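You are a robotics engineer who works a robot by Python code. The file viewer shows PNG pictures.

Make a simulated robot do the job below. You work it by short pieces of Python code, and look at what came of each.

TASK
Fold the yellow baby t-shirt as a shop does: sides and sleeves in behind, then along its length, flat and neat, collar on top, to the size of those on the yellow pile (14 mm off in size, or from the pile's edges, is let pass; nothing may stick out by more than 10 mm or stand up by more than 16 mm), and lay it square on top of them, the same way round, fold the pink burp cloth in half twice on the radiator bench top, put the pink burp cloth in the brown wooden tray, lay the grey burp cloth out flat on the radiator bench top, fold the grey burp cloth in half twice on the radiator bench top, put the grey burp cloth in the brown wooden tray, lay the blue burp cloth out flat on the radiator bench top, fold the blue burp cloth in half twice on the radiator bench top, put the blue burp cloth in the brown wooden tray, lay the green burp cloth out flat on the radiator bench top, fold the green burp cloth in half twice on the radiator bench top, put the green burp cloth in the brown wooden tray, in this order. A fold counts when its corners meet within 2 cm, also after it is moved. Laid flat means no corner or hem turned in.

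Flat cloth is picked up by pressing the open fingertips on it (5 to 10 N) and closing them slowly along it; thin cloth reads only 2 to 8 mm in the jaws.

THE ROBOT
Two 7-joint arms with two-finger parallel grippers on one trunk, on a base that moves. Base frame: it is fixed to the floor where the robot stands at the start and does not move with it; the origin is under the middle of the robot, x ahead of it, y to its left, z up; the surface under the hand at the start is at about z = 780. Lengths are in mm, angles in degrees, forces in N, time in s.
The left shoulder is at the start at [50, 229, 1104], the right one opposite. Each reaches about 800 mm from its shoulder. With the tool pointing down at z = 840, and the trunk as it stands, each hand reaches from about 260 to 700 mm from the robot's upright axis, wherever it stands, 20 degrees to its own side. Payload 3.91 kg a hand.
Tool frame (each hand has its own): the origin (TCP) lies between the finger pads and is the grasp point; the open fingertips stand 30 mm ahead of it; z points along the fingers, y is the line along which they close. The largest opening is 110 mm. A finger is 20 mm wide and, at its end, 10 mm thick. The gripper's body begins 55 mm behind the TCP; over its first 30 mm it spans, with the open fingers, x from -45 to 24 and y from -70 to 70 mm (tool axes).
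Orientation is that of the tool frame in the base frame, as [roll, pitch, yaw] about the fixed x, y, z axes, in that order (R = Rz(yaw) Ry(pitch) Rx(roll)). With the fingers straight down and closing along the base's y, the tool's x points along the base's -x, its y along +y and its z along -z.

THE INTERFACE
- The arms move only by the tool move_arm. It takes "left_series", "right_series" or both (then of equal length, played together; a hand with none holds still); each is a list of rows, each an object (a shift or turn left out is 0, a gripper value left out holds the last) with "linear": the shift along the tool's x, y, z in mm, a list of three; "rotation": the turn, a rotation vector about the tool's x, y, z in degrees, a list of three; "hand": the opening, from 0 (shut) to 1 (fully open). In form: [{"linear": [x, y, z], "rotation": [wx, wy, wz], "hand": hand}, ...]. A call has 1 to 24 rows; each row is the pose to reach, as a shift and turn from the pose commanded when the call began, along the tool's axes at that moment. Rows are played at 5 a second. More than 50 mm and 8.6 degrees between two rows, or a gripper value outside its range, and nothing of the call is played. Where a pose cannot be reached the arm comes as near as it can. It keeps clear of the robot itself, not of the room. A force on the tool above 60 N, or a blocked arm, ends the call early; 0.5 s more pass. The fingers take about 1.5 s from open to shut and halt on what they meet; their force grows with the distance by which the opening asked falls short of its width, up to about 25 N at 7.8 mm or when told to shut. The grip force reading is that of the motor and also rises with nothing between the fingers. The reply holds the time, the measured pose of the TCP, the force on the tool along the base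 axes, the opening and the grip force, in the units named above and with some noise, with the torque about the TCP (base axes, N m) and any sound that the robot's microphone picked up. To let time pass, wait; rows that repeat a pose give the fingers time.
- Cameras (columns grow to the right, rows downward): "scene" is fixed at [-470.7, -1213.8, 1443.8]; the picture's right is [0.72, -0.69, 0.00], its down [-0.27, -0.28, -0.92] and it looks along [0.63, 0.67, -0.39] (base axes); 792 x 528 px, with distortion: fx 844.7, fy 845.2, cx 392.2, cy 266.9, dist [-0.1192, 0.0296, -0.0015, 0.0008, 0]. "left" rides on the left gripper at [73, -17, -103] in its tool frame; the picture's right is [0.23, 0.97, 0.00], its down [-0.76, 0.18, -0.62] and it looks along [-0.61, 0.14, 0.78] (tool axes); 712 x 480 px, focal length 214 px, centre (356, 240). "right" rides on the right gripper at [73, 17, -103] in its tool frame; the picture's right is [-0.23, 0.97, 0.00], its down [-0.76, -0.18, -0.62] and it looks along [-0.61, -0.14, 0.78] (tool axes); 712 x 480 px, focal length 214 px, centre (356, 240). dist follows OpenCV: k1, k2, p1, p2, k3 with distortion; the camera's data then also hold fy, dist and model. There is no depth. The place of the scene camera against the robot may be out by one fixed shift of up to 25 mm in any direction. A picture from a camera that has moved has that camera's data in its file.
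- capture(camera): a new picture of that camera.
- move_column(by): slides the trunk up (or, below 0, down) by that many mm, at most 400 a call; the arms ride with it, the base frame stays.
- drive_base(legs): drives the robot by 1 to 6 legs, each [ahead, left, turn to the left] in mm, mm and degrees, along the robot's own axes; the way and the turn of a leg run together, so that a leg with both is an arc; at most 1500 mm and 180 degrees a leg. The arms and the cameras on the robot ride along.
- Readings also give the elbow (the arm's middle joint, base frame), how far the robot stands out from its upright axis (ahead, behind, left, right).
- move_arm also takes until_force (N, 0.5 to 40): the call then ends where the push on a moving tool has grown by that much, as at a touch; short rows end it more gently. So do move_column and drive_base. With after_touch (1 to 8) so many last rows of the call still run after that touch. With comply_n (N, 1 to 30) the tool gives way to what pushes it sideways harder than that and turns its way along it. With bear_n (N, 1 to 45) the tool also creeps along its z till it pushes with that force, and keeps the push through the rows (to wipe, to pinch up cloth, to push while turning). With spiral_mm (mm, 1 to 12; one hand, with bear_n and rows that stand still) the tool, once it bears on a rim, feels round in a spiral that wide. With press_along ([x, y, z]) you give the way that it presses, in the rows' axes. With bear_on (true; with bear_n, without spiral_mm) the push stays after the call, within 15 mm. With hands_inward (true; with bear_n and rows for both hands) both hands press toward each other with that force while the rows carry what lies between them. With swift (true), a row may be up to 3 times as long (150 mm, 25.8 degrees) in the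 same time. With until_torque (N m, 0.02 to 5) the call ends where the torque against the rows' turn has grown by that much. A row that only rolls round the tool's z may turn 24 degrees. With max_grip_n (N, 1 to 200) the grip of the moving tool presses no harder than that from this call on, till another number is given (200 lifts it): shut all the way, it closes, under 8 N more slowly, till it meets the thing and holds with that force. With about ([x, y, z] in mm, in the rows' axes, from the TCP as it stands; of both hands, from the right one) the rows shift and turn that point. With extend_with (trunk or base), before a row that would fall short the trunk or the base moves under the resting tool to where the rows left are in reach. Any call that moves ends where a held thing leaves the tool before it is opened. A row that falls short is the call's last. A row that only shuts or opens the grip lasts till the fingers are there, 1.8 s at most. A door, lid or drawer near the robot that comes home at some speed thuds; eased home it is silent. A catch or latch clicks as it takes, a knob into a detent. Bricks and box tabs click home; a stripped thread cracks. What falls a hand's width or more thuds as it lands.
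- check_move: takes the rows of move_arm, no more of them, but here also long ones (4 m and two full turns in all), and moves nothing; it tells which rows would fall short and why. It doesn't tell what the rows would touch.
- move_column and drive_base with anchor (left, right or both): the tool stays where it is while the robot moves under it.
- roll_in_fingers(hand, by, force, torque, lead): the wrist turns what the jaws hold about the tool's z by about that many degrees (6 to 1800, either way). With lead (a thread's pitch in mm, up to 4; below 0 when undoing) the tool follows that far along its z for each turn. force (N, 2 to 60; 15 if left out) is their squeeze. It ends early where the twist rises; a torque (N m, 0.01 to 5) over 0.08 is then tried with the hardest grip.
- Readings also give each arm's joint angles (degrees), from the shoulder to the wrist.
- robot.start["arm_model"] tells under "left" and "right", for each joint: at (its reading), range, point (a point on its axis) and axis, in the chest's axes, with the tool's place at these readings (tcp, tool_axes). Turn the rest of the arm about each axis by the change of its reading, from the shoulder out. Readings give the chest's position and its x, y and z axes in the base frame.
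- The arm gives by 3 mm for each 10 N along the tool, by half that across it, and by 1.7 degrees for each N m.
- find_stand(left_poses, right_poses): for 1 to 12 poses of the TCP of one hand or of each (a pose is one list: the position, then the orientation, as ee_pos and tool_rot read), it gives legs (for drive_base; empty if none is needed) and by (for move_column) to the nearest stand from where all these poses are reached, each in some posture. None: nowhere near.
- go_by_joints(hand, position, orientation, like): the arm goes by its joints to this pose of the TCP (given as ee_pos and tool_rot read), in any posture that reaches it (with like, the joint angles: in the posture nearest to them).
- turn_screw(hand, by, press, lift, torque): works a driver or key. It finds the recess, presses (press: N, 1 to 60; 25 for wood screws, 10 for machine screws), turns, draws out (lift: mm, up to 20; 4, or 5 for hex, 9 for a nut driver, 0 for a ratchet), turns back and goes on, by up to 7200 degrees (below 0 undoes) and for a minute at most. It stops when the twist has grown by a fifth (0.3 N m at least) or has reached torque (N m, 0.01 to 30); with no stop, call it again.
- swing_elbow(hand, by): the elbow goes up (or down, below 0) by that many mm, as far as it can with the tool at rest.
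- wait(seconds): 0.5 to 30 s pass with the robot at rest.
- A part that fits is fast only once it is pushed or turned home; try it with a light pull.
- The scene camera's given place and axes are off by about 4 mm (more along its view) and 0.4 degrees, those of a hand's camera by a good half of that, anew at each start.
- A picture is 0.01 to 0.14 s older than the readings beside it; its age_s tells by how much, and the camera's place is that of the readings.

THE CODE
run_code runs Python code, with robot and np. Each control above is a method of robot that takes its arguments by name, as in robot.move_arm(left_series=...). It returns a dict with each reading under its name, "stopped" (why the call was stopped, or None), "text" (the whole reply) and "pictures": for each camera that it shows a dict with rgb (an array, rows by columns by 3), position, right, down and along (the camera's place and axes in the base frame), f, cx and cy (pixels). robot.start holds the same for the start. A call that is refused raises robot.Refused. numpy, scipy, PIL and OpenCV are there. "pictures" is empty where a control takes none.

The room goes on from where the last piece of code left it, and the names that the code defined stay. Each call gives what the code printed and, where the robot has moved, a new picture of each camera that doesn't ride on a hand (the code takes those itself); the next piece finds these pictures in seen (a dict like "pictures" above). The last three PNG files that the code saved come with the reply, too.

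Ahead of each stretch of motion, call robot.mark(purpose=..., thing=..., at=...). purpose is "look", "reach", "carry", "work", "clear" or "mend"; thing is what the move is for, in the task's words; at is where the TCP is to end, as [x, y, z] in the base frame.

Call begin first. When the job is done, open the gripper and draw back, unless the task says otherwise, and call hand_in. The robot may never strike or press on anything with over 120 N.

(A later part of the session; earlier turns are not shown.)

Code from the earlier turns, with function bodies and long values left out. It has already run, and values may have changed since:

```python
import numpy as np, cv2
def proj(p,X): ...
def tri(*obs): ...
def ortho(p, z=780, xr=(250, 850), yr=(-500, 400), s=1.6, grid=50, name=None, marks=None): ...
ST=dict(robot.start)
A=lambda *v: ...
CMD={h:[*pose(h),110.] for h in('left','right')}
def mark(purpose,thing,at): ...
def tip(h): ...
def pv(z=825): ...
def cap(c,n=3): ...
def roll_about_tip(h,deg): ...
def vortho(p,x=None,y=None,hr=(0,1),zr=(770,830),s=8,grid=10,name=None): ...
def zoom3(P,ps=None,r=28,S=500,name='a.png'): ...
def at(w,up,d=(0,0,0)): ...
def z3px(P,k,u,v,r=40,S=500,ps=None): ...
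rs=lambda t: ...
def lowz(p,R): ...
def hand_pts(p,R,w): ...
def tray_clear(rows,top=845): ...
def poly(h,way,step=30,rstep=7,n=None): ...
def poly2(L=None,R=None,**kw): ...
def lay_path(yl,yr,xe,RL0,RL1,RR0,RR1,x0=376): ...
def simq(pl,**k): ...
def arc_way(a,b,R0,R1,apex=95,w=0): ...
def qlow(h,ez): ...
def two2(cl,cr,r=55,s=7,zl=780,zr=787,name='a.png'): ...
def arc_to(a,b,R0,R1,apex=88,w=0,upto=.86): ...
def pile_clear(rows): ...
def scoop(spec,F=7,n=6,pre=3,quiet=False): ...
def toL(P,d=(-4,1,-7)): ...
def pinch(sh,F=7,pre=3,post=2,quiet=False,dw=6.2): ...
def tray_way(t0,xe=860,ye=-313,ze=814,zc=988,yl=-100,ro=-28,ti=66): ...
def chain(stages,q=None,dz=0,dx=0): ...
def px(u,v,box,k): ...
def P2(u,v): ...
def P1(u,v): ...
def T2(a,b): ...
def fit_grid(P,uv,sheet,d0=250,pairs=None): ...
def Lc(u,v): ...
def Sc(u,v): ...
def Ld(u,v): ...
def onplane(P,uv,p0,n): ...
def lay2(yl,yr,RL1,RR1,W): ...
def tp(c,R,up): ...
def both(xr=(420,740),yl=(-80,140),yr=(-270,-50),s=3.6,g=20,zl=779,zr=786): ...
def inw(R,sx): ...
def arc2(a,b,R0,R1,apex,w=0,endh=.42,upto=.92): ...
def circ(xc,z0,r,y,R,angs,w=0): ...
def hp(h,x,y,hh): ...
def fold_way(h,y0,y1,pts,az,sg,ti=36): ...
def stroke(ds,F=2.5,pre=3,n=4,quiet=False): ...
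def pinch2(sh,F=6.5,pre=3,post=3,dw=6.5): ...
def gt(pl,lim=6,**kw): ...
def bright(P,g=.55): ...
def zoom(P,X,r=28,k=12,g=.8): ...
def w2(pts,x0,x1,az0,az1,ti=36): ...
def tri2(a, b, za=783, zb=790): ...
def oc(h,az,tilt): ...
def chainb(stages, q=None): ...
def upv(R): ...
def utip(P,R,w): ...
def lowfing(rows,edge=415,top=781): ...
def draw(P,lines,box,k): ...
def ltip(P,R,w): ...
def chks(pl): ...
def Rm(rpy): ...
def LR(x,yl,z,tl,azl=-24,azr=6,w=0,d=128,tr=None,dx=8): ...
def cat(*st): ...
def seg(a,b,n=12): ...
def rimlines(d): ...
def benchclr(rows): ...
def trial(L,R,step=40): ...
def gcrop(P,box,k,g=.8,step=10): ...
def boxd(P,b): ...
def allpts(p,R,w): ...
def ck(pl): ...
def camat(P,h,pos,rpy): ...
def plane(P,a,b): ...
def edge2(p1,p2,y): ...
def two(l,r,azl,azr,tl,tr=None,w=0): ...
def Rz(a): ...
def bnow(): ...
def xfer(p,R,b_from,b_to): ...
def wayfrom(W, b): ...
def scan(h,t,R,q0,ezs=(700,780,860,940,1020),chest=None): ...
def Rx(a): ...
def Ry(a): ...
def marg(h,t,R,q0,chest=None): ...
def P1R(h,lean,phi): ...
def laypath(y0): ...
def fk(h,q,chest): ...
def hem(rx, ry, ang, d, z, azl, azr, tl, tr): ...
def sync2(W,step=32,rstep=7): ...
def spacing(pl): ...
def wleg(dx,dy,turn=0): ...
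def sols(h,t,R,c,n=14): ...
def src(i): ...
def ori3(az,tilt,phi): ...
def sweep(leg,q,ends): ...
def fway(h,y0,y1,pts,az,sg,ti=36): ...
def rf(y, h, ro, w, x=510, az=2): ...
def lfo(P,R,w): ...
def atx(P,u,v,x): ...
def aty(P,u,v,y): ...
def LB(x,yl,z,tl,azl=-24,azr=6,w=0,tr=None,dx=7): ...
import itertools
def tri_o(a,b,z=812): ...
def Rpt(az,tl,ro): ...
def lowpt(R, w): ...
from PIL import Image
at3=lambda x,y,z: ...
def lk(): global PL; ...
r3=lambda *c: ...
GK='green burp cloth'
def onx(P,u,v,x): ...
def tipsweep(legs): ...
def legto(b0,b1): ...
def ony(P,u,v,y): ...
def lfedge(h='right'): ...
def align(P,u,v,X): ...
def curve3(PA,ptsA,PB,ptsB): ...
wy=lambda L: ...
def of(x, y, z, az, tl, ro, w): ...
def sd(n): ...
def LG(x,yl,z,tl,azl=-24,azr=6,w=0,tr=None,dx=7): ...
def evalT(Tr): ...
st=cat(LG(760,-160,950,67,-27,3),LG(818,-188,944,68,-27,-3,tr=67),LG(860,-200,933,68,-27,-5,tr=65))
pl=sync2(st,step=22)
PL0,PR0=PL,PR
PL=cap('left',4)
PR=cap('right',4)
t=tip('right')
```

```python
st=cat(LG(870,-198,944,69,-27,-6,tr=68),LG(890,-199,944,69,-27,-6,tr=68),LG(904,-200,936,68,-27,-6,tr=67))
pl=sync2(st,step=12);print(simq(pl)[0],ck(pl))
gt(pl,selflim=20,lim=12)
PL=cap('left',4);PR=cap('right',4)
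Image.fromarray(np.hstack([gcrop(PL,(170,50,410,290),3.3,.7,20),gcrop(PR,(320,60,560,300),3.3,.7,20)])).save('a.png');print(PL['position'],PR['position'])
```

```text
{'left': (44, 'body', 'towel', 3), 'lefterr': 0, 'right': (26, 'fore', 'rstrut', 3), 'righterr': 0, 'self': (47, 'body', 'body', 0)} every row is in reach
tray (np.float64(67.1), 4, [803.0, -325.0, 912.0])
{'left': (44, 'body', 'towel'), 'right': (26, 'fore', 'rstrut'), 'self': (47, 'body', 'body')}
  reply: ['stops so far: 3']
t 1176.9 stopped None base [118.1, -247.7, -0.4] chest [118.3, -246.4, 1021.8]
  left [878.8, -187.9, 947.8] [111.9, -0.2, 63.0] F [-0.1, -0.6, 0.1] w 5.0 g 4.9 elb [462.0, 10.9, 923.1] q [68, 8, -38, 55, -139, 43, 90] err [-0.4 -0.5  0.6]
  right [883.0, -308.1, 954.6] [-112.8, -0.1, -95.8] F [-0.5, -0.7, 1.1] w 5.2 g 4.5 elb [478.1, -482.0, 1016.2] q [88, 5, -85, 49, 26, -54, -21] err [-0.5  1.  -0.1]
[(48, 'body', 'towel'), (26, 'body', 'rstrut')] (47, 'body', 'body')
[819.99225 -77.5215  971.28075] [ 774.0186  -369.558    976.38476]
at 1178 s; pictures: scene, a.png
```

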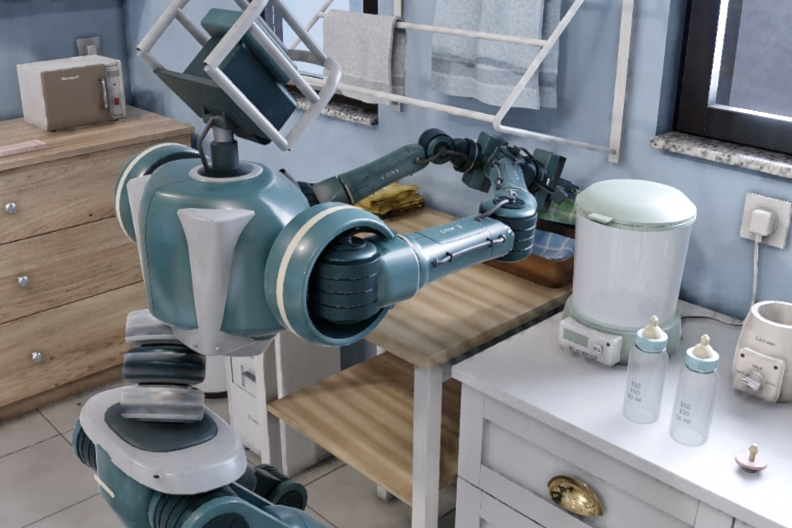

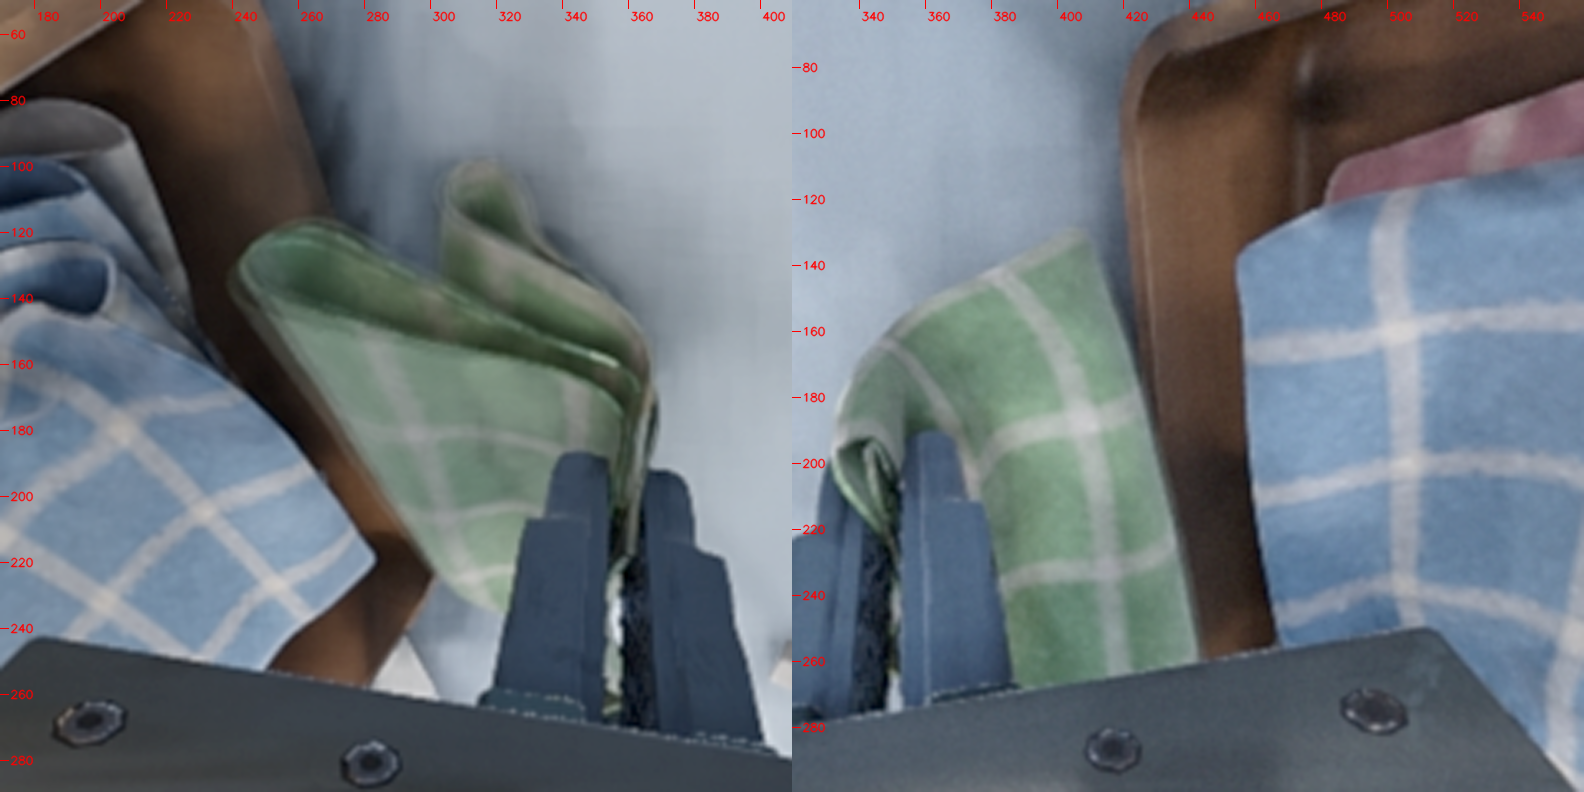

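```python
st=cat(LG(907,-200,920,64,-27,-6,tr=59,dx=-2),LG(899,-201,905,60,-27,-6,tr=56,dx=0),LG(878,-202,890,55,-27,-5,tr=53,dx=4))
pl=sync2(st,step=10,rstep=4);print(simq(pl)[0],ck(pl),tray_clear([(p+A(4,-1,7),R,w) for p,R,w in pl['left']]))
gt(pl,selflim=20,lim=12)
PL=cap('left',4);PR=cap('right',4)
Image.fromarray(np.hstack([gcrop(PL,(230,50,470,290),3.3,.7,20),gcrop(PR,(260,60,500,300),3.3,.7,20)])).save('a.png');print(PL['position'],PR['position'])
```

```text
{'left': (53, 'body', 'towel', 0), 'lefterr': 0, 'right': (19, 'fore', 'rstrut', 1), 'righterr': 0, 'self': (40, 'body', 'body', 6)} every row is in reach (np.float64(43.4), 6, [786.0, -149.0, 888.0])
tray (np.float64(47.9), 6, [776.0, -260.0, 892.0])
{'left': (53, 'body', 'towel'), 'right': (19, 'fore', 'rstrut'), 'self': (40, 'body', 'body')}
  reply: ['stops so far: 3']
t 1179.4 stopped None base [118.1, -247.7, -0.4] chest [118.5, -246.4, 1021.8]
  left [856.0, -190.7, 907.1] [125.1, 0.1, 62.8] F [0.0, -0.7, -0.1] w 5.0 g 5.0 elb [463.0, 10.1, 923.0] q [69, 8, -41, 56, -139, 56, 93] err [-0.1  0.1 -0.1]
  right [858.3, -311.5, 915.3] [-127.0, -0.2, -95.2] F [0.2, -0.3, 0.7] w 5.2 g 3.6 elb [476.9, -489.9, 1008.1] q [87, 6, -81, 51, 39, -62, -32] err [0.2 0.4 0.2]
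[(78, 'body', 'towel'), (26, 'fore', 'rstrut')] (40, 'body', 'body')
[804.822   -84.02825 953.55675] [ 758.52724 -374.72104  961.41824]
at 1180 s; pictures: scene, a.png
```

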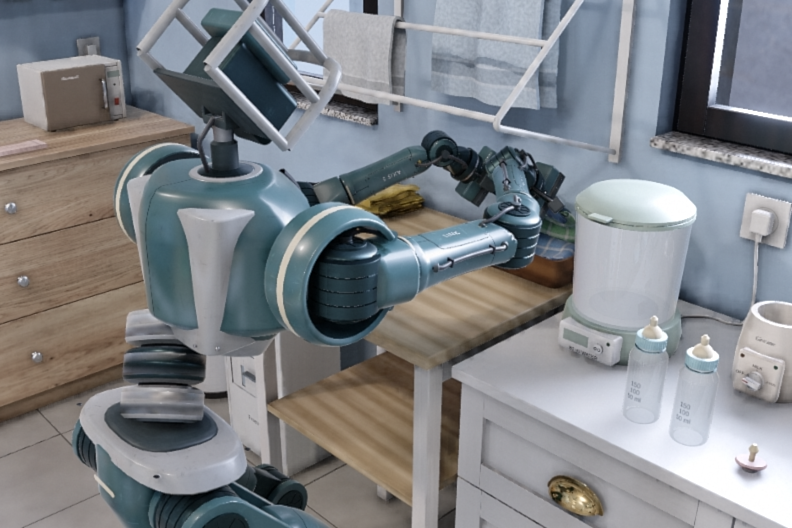

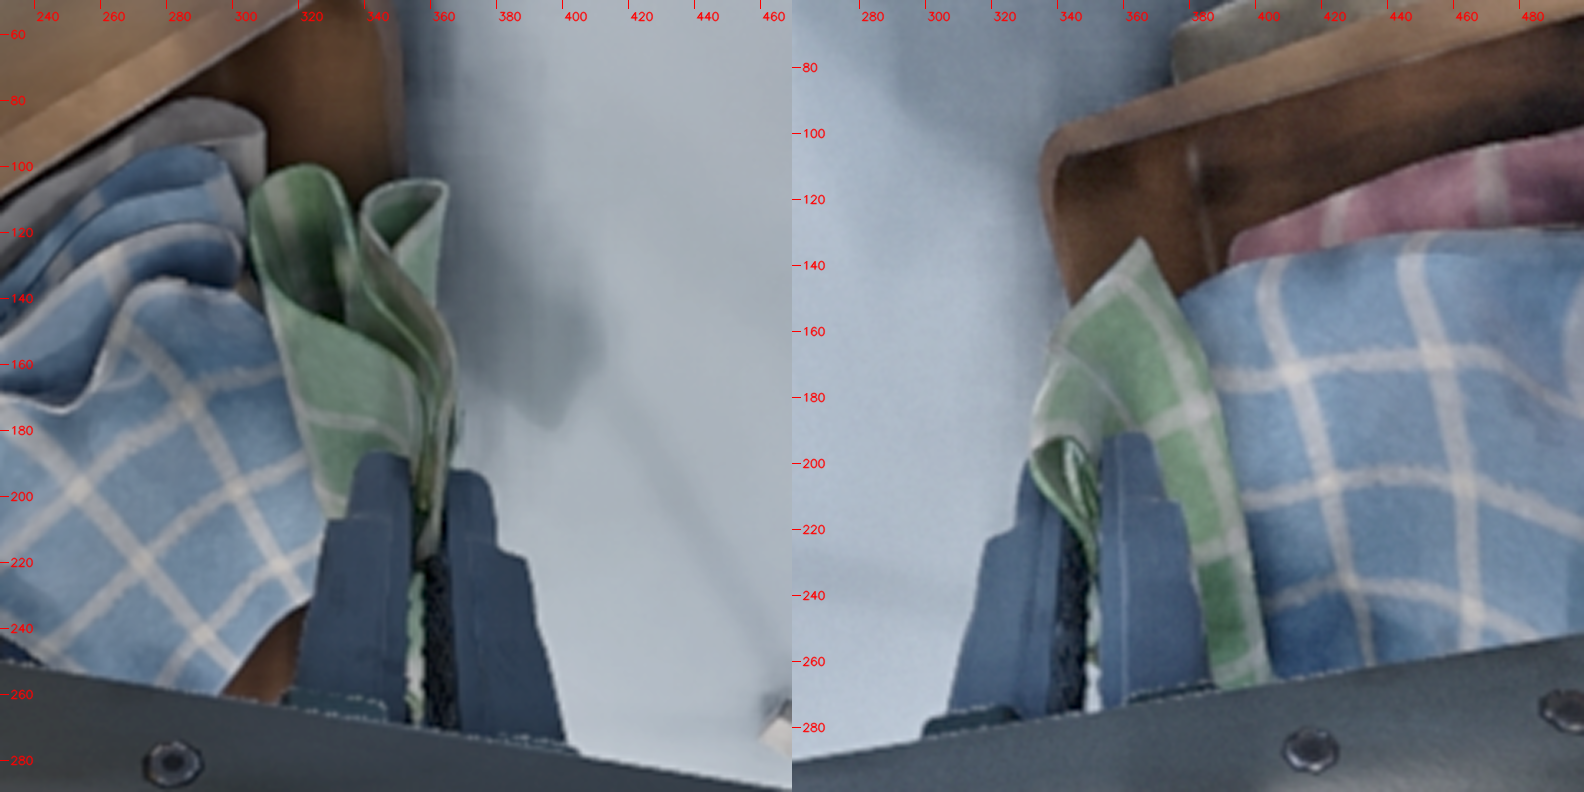

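```python
t=tip('left')
for nm,uv in dict(low=(322,100),up=(362,105)).items():
    for dy in(20,14): X=aty(PL,*uv,t[1]+dy);print(nm,dy,X.round(),round(np.linalg.norm(X-t)))
st=cat(LG(863,-203,874,52,-27,-5,tr=52,dx=5),LG(851,-203,855,48,-27,-5,dx=6),LG(845,-203,839,44,-27,-5,dx=6))
pl=sync2(st,step=10,rstep=4);print(simq(pl)[0],ck(pl),tray_clear([(p+A(4,-1,7),R,w) for p,R,w in pl['left']]))
gt(pl,selflim=20,lim=12)
PL=cap('left',4);PR=cap('right',4)
Image.fromarray(np.hstack([gcrop(PL,(250,60,490,300),3.3,.7,20),gcrop(PR,(230,60,470,300),3.3,.7,20)])).save('a.png');print(PL['position'],PR['position'])
```

```text
low 20 [ 938. -182.  810.] 102
low 14 [ 946. -188.  801.] 113
up 20 [ 950. -182.  844.] 88
up 14 [ 959. -188.  837.] 98
{'left': (84, 'body', 'towel', 0), 'lefterr': 0, 'right': (31, 'fore', 'rstrut', 0), 'righterr': 0, 'self': (32, 'body', 'body', 6)} every row is in reach (np.float64(24.2), 6, [814.0, -198.0, 862.0])
tray (np.float64(25.5), 6, [813.0, -322.0, 865.0])
{'left': (84, 'body', 'towel'), 'right': (31, 'fore', 'rstrut'), 'self': (32, 'body', 'body')}
  reply: ['stops so far: 3']
t 1181.4 stopped None base [118.1, -247.7, -0.4] chest [118.4, -246.4, 1022.4]
  left [826.7, -194.3, 860.8] [136.1, -0.2, 62.9] F [-0.2, -0.2, 0.2] w 5.0 g 4.8 elb [459.0, 9.1, 913.1] q [67, 8, -44, 58, -139, 65, 96] err [ 0.3 -0.8  0.2]
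  right [830.3, -312.5, 867.6] [-136.0, 0.1, -95.0] F [0.2, -0.7, 0.5] w 5.2 g 3.9 elb [475.9, -502.0, 994.1] q [84, 8, -82, 55, 45, -66, -32] err [0.1 0.7 0. ]
[(106, 'wrist', 'towel'), (37, 'cam', 'steril')] (31, 'body', 'body')
[784.2525  -92.555   924.82075] [ 738.70552 -376.7866   927.8058 ]
at 1181 s; pictures: scene, a.png
```

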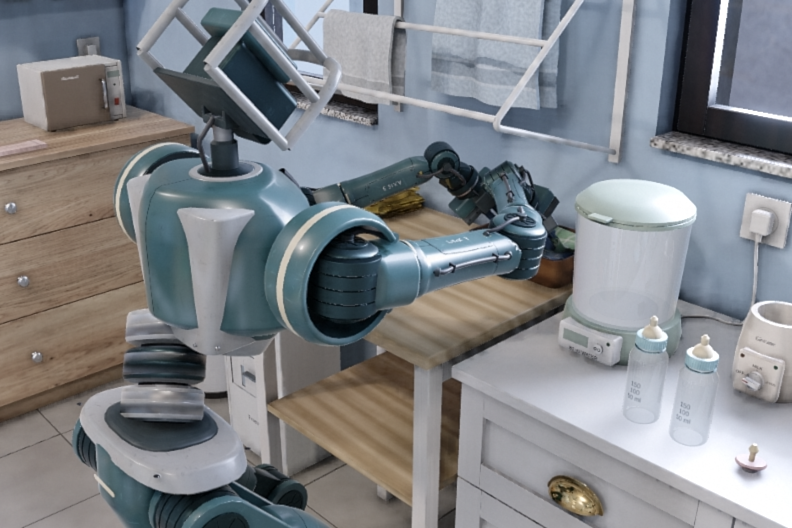

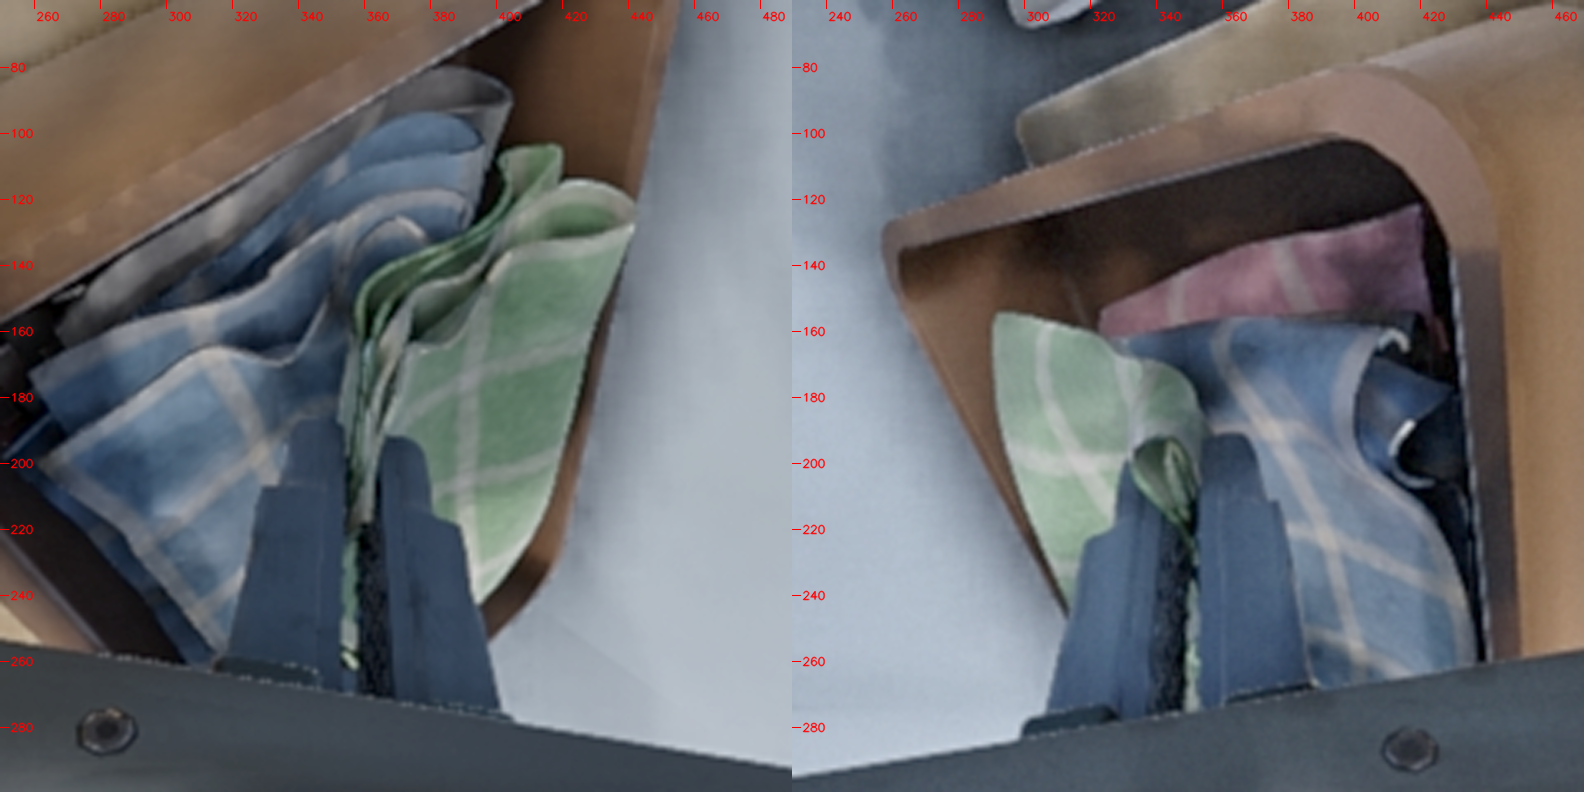

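```python
st=cat(LG(842,-203,826,39,-27,-5,dx=6))
pl=sync2(st,step=7,rstep=4);print(simq(pl)[0],tray_clear([(p+A(4,-1,7),R,w) for p,R,w in pl['left']]))
gt(pl,selflim=20,lim=10,quiet=True);print([ST[h+'_ft_force'] for h in CMD])
PL=cap('left',4);PR=cap('right',4);PLd,PRd=PL,PR
Image.fromarray(np.hstack([gcrop(PL,(250,60,490,300),3.3,.7,20),gcrop(PR,(230,60,470,300),3.3,.7,20)])).save('b.png')
pl={};sv={h:list(CMD[h]) for h in CMD}
for h in CMD:
    p,R,w=CMD[h];u_=upv(R);z_=R[:,2]
    pl[h]=[(p+3*u_,R,13),(p+5*u_-2*z_,R,17),(p+5*u_-8*z_,R,17),(p+5*u_-15*z_,R,17),(p+5*u_-23*z_,R,17)];CMD[h]=list(pl[h][-1])
print([tip(h).round() for h in CMD])
p2=sync2(cat(LG(824,-201,862,45,-27,-5,w=17,dx=6),LG(826,-192,884,52,-27,-4,w=24),LG(834,-180,904,58,-26,-3,w=40)),step=14)
for h in pl: CMD[h]=sv[h];pl[h]+=p2[h]
print(tray_clear([(p+A(4,-1,7),R,w) for p,R,w in pl['left']]),simq(pl)[0])
mark('clear',GK,pl['left'][-1][0]);gt(pl,selflim=15,lim=6)
PL=cap('left',8);PR=cap('right',8)
Image.fromarray(np.hstack([bright(PL,.7)['rgb'],bright(PR,.7)['rgb']])).save('h.png')
Image.fromarray(np.hstack([zoom(PL,(850,-190,820),70,5.6,.65),zoom(PR,(870,-300,830),98,4,.65)])).save('z.png')
```

```text
{'left': (101, 'wrist', 'towel', 1), 'lefterr': 0, 'right': (37, 'cam', 'steril', 0), 'righterr': 0, 'self': (29, 'body', 'body', 1)} (np.float64(16.3), 1, [809.0, -197.0, 855.0])
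tray (np.float64(17.8), 1, [808.0, -322.0, 859.0])
{'left': (101, 'wrist', 'towel'), 'right': (37, 'cam', 'steril'), 'self': (29, 'body', 'body')}
  reply: ['stops so far: 3']
[[-0.2, -1.0, 0.3], [0.0, -0.2, 0.4]]
[array([ 833., -198.,  847.]), array([ 837., -314.,  854.])]
(np.float64(13.0), 0, [807.0, -195.0, 853.0]) {'left': (83, 'body', 'towel', 9), 'lefterr': 0, 'right': (30, 'fore', 'rstrut', 4), 'righterr': 0, 'self': (28, 'body', 'body', 0)}
tray (np.float64(14.3), 0, [809.0, -322.0, 853.0])
{'left': (83, 'body', 'towel'), 'right': (30, 'fore', 'rstrut'), 'self': (28, 'body', 'body')}
  reply: ['stops so far: 3']
t 1185.3 stopped None base [118.1, -247.7, -0.4] chest [118.5, -246.4, 1022.2]
  left [811.4, -169.7, 920.1] [122.1, -0.1, 63.9] F [-0.4, -0.3, 0.0] w 40.0 g 0.1 elb [442.9, 56.9, 895.0] q [62, 17, -41, 76, -142, 60, 102] err [ 0.3 -0.9  0.2]
  right [815.6, -290.2, 927.2] [-122.0, 0.1, -92.9] F [-0.2, -1.2, 0.5] w 40.5 g 0.2 elb [474.0, -521.9, 1009.9] q [87, 12, -84, 69, 33, -67, -20] err [0.  0.5 0.3]
[(82, 'body', 'towel'), (40, 'fore', 'rstrut')] (43, 'body', 'body')
at 1185 s; pictures: scene, b.png, h.png, z.png
```

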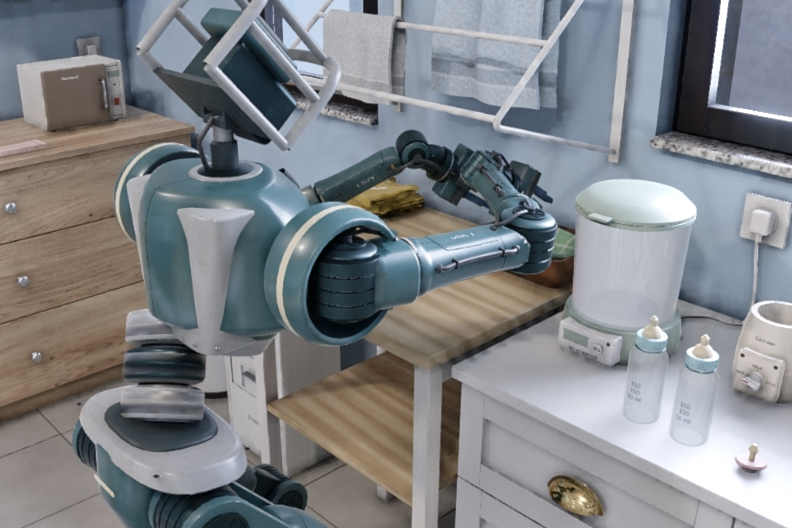

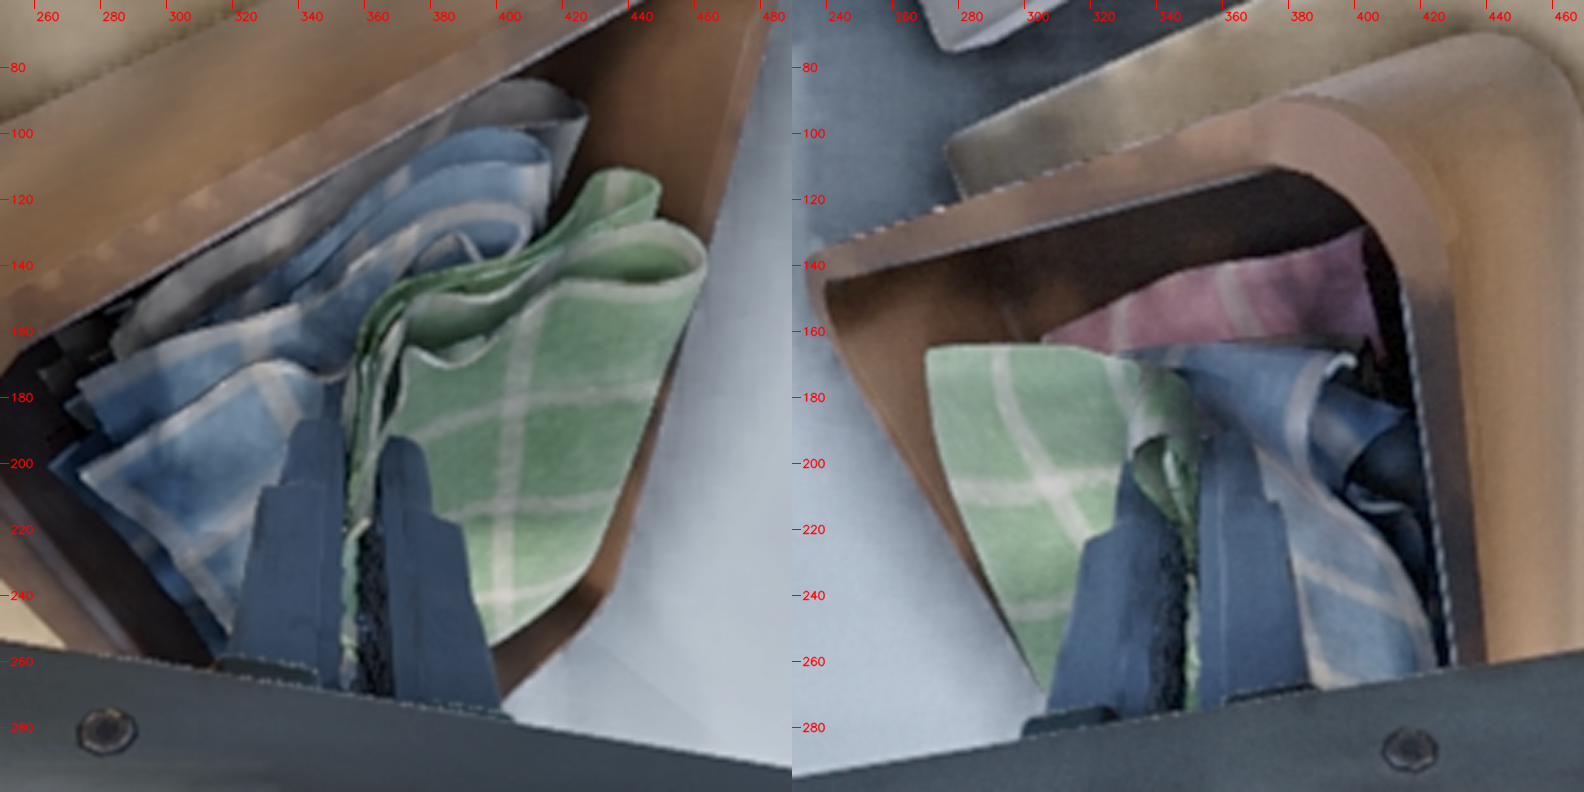

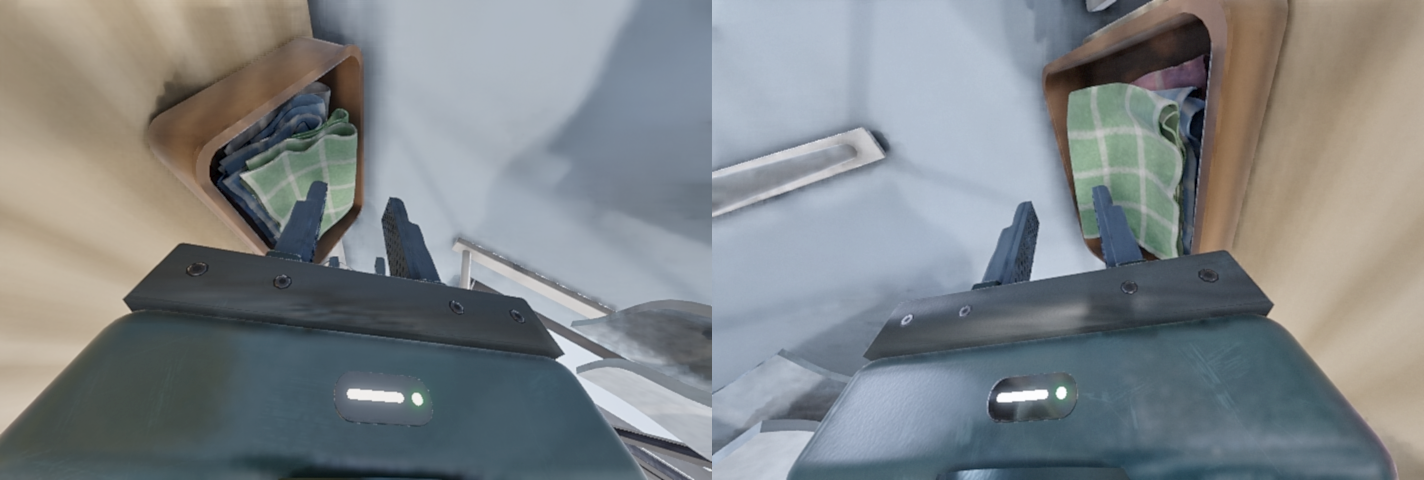

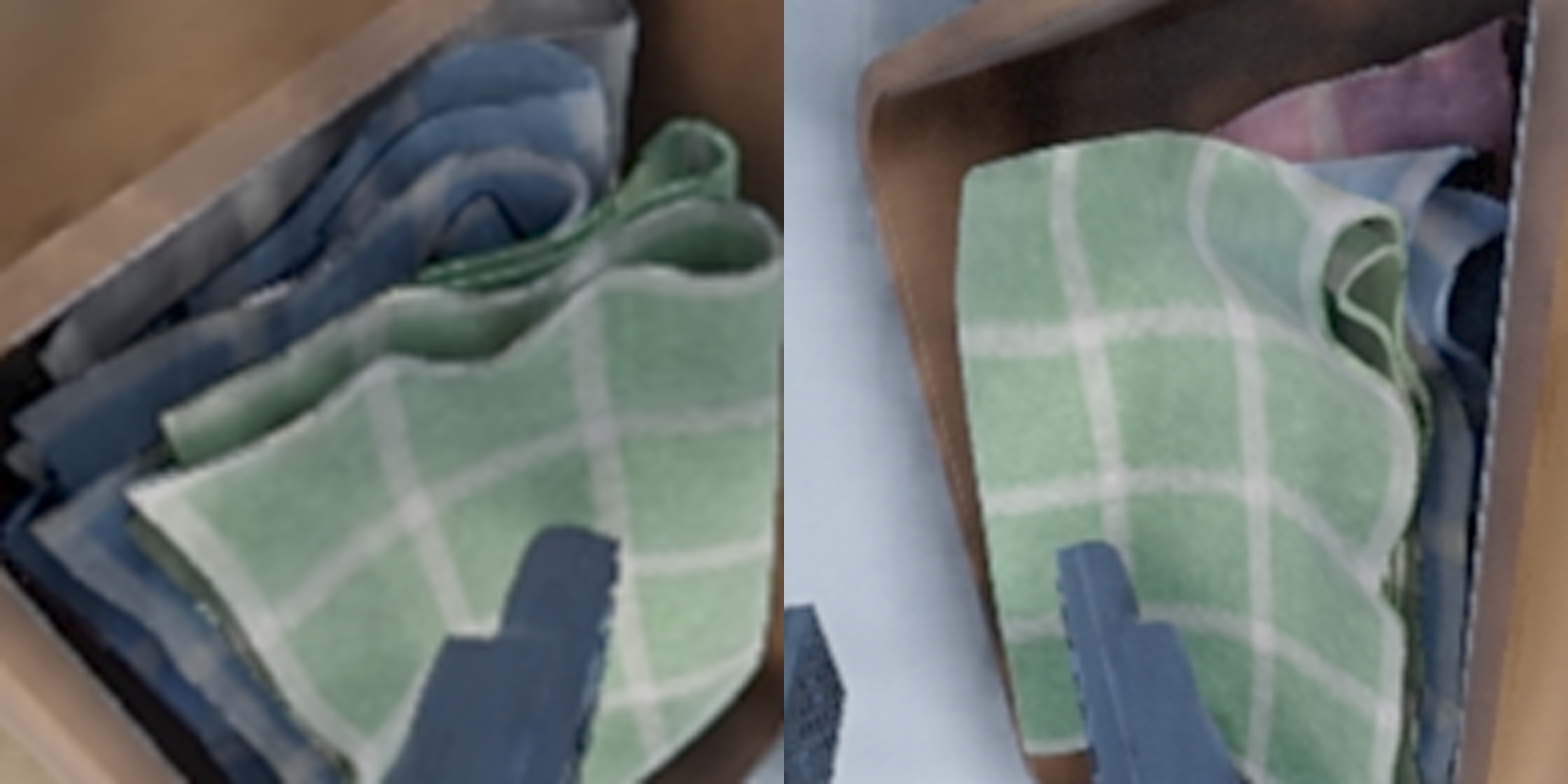

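```python
print(PL['position'],PLd['position'])
Bc={'L1':(801,-179,793),'L2':(792,-189,794),'L3':(804.5,-175,795),'L4':(796,-187,803)}
for P in (PLd,PL): print({k:proj(P,A(*v)).round(1).tolist() for k,v in Bc.items()})
PLa=PL
Image.fromarray(np.hstack([gcrop(PLd,(250,150,310,220),12,.45),gcrop(PL,(205,140,265,210),12,.45)])).save('a.png')
```

```text
[755.7865  -62.73675 961.8965 ] [787.6575  -95.8085  920.77825]
{'L1': [268.3, 183.4], 'L2': [264.2, 202.6], 'L3': [271.5, 177.0], 'L4': [273.7, 204.1]}
{'L1': [215.5, 169.0], 'L2': [214.5, 185.7], 'L3': [217.8, 163.3], 'L4': [224.2, 185.3]}
at 1185 s; pictures: a.png
```

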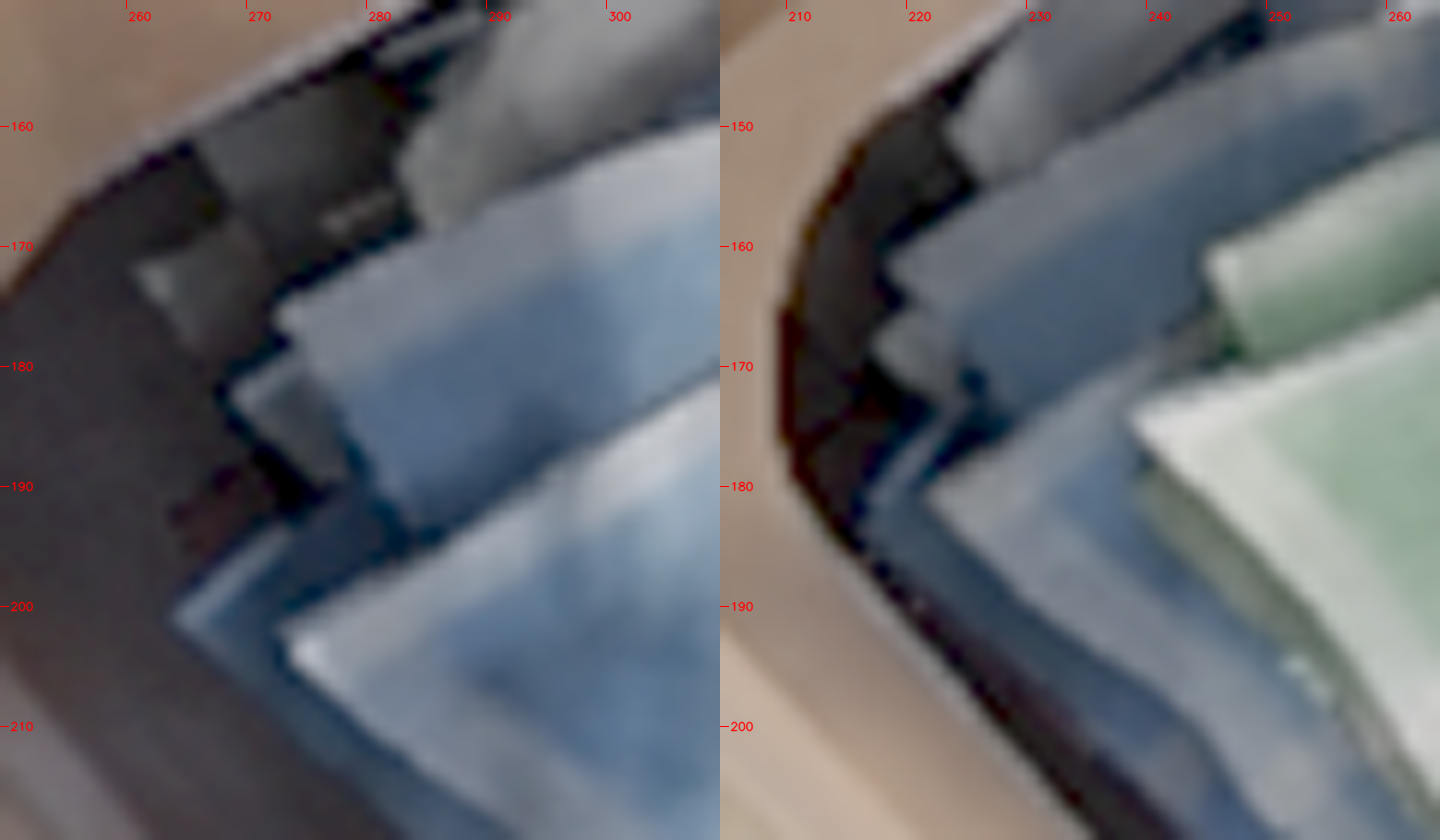

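```python
W=dict(L=[(A(848,-204,912),oc('left',-25,56),40),(A(862,-238,918),oc('left',-24,52),40)],R=[(A(760,-318,918),oc('right',6,60),40),(A(660,-338,918),oc('right',18,58),44)])
pl=sync2(W,step=25);print(tray_clear([(p+A(4,-1,7),R,w) for p,R,w in pl['left']]),min((p+30*R[:,2]-upv(R)*30)[2] for p,R,w in pl['left']))
mark('look',GK,pl['left'][-1][0]);gt(pl,selflim=15)
PL=cap('left',12);PR=cap('right',6);PLb=PL
u,v=proj(PL,A(812,-183,808)).round().astype(int);print(u,v,PL['position'])
Image.fromarray(np.hstack([gcrop(PLa,(205,140,265,210),12,.5),gcrop(PL,(u-35,v-35,u+40,v+35),12,.5)])).save('a.png')
ortho(bright(PL,.7),830,(770,990),(-390,-120),3.6,20,'o.png');
```

```text
(np.float64(50.5), 0, [823.0, -189.0, 888.0]) 881.2003386866588
tray (np.float64(43.6), 0, [803.0, -310.0, 888.0])
{'left': (50, 'body', 'towel'), 'right': (28, 'cam', 'steril'), 'self': (50, 'body', 'body')}
  reply: ['stops so far: 3']
t 1187.4 stopped None base [118.1, -247.7, -0.4] chest [118.7, -246.4, 1021.7]
  left [840.3, -228.9, 936.4] [127.8, -0.2, 65.9] F [-0.2, -0.4, -0.1] w 40.0 g 0.1 elb [470.0, -12.0, 943.9] q [73, 4, -44, 57, -144, 63, 103] err [-0.1 -0.5 -0.1]
  right [635.9, -345.8, 933.9] [-122.0, -0.1, -72.2] F [-0.4, -0.9, 0.2] w 43.5 g 0.0 elb [399.2, -682.0, 1007.0] q [86, 45, -83, 123, 38, -68, -22] err [0.1 0.1 0. ]
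[(50, 'body', 'towel'), (53, 'cam', 'steril')] (115, 'body', 'fing')
152 103 [ 785.24275 -125.95225  987.694  ]
at 1187 s; pictures: scene, a.png, o.png
```

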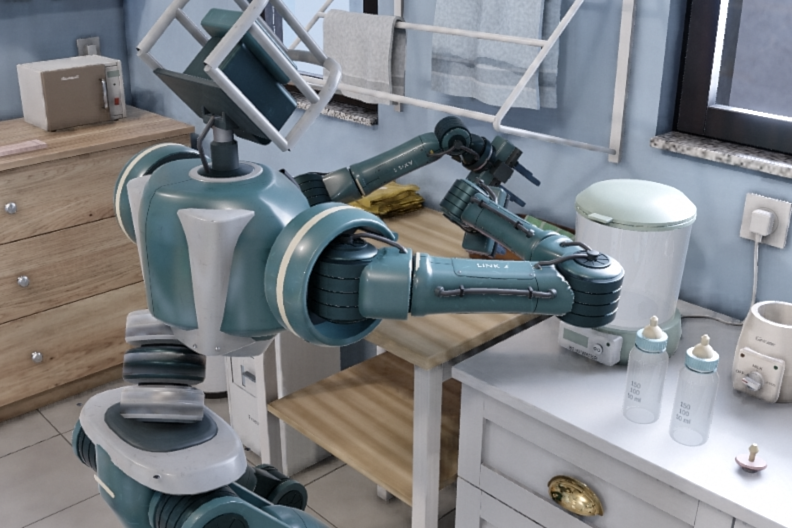

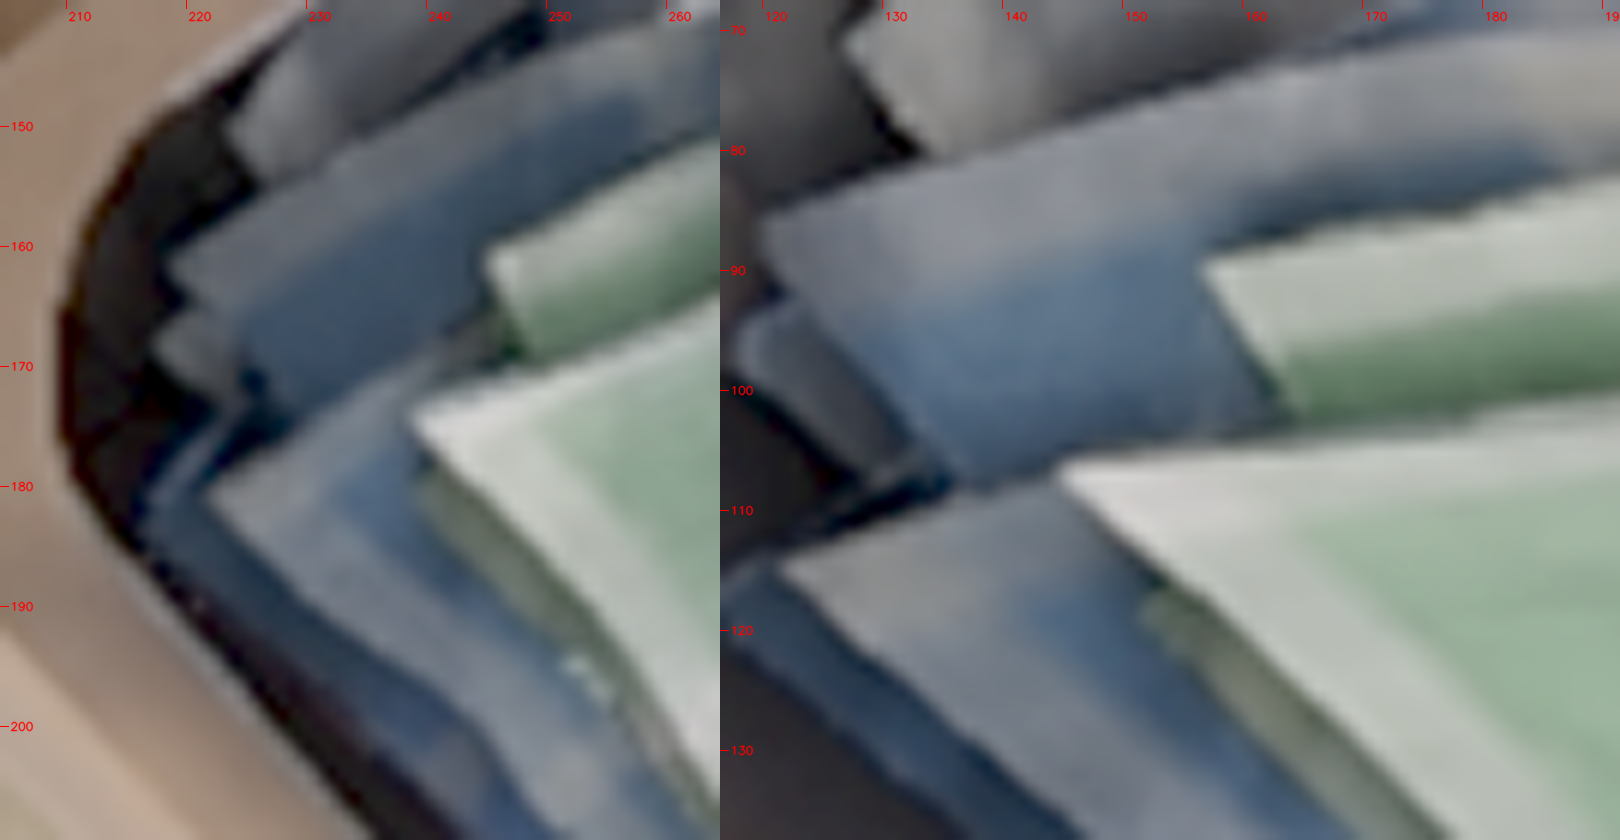

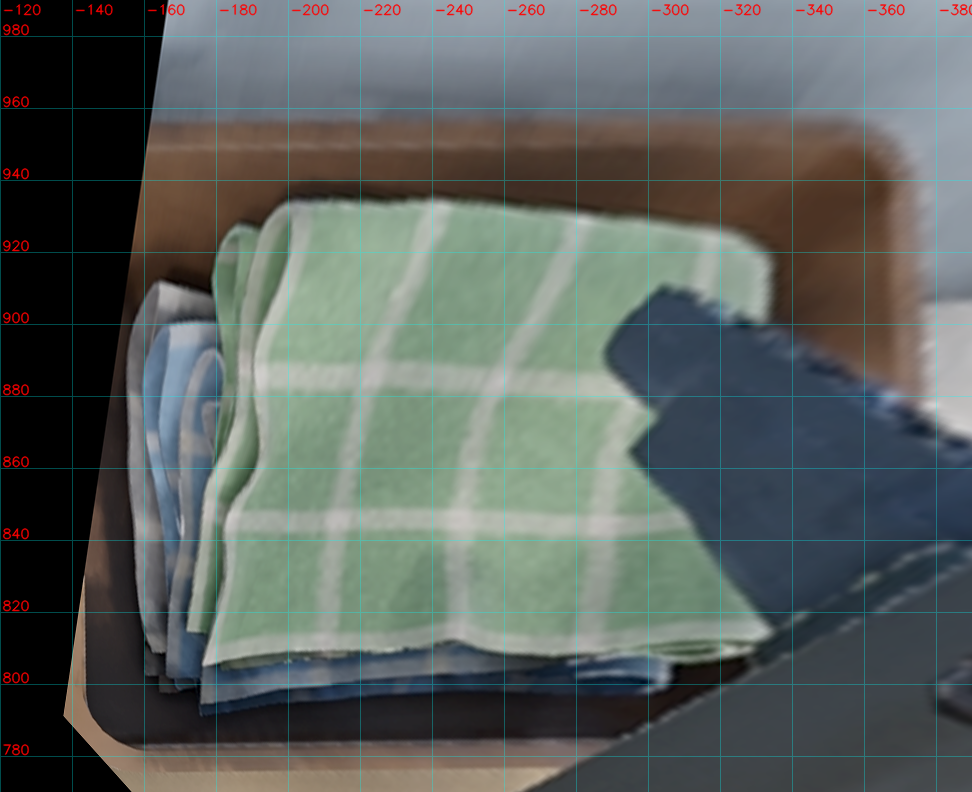

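```python
Cg={'L3':tri((PLa,244.7,160.6),(PLb,156.3,89.3)),'L4':tri((PLa,238.4,174.2),(PLb,144.2,106.5)),'L1':tri((PLa,238.8,180),(PLb,151.5,118.5))}
Image.fromarray(np.hstack([gcrop(PLb,(105,60,165,135),11,.45),gcrop(PLa,(232,152,262,190),21.72,.5)[:825]])).save('a.png')
Cb={'L3':tri((PLa,218,161.3),(PLb,119.5,86.3),(PLd,272.3,175.5)),'L1':tri((PLa,217,168),(PLb,117.5,95.5),(PLd,268.5,182)),'L2':tri((PLa,215.7,182.5),(PLb,114.5,118.5),(PLd,263.8,201)),'L4':tri((PLa,221.3,180),(PLb,120.5,114.8))}
for C in(Cg,Cb):
    print(C)
    for a,b in itertools.combinations(C,2): d=C[a][0]-C[b][0];print(a,b,round(np.linalg.norm(d),1),round(np.linalg.norm(d[:2]),1))
```

```text
{'L3': (array([ 819.4, -178.2,  806.5]), [0.5, 0.5]), 'L4': (array([ 808. , -182.5,  809. ]), [0.6, 0.6]), 'L1': (array([ 807.3, -190.5,  804.3]), [0.4, 0.4])}
L3 L4 12.4 12.2
L3 L1 17.4 17.3
L4 L1 9.3 8.0
{'L3': (array([ 806.1, -175.7,  792.6]), [0.3, 0.1, 0.3]), 'L1': (array([ 802. , -178.8,  792.9]), [0.5, 0.2, 0.6]), 'L2': (array([ 792.8, -186.3,  796.2]), [1.1, 0.7, 0.5]), 'L4': (array([ 796.7, -184.6,  800. ]), [1.0, 1.0])}
L3 L1 5.1 5.1
L3 L2 17.4 17.0
L3 L4 14.9 12.9
L1 L2 12.3 11.9
L1 L4 10.6 7.9
L2 L4 5.7 4.3
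at 1187 s; pictures: a.png
```

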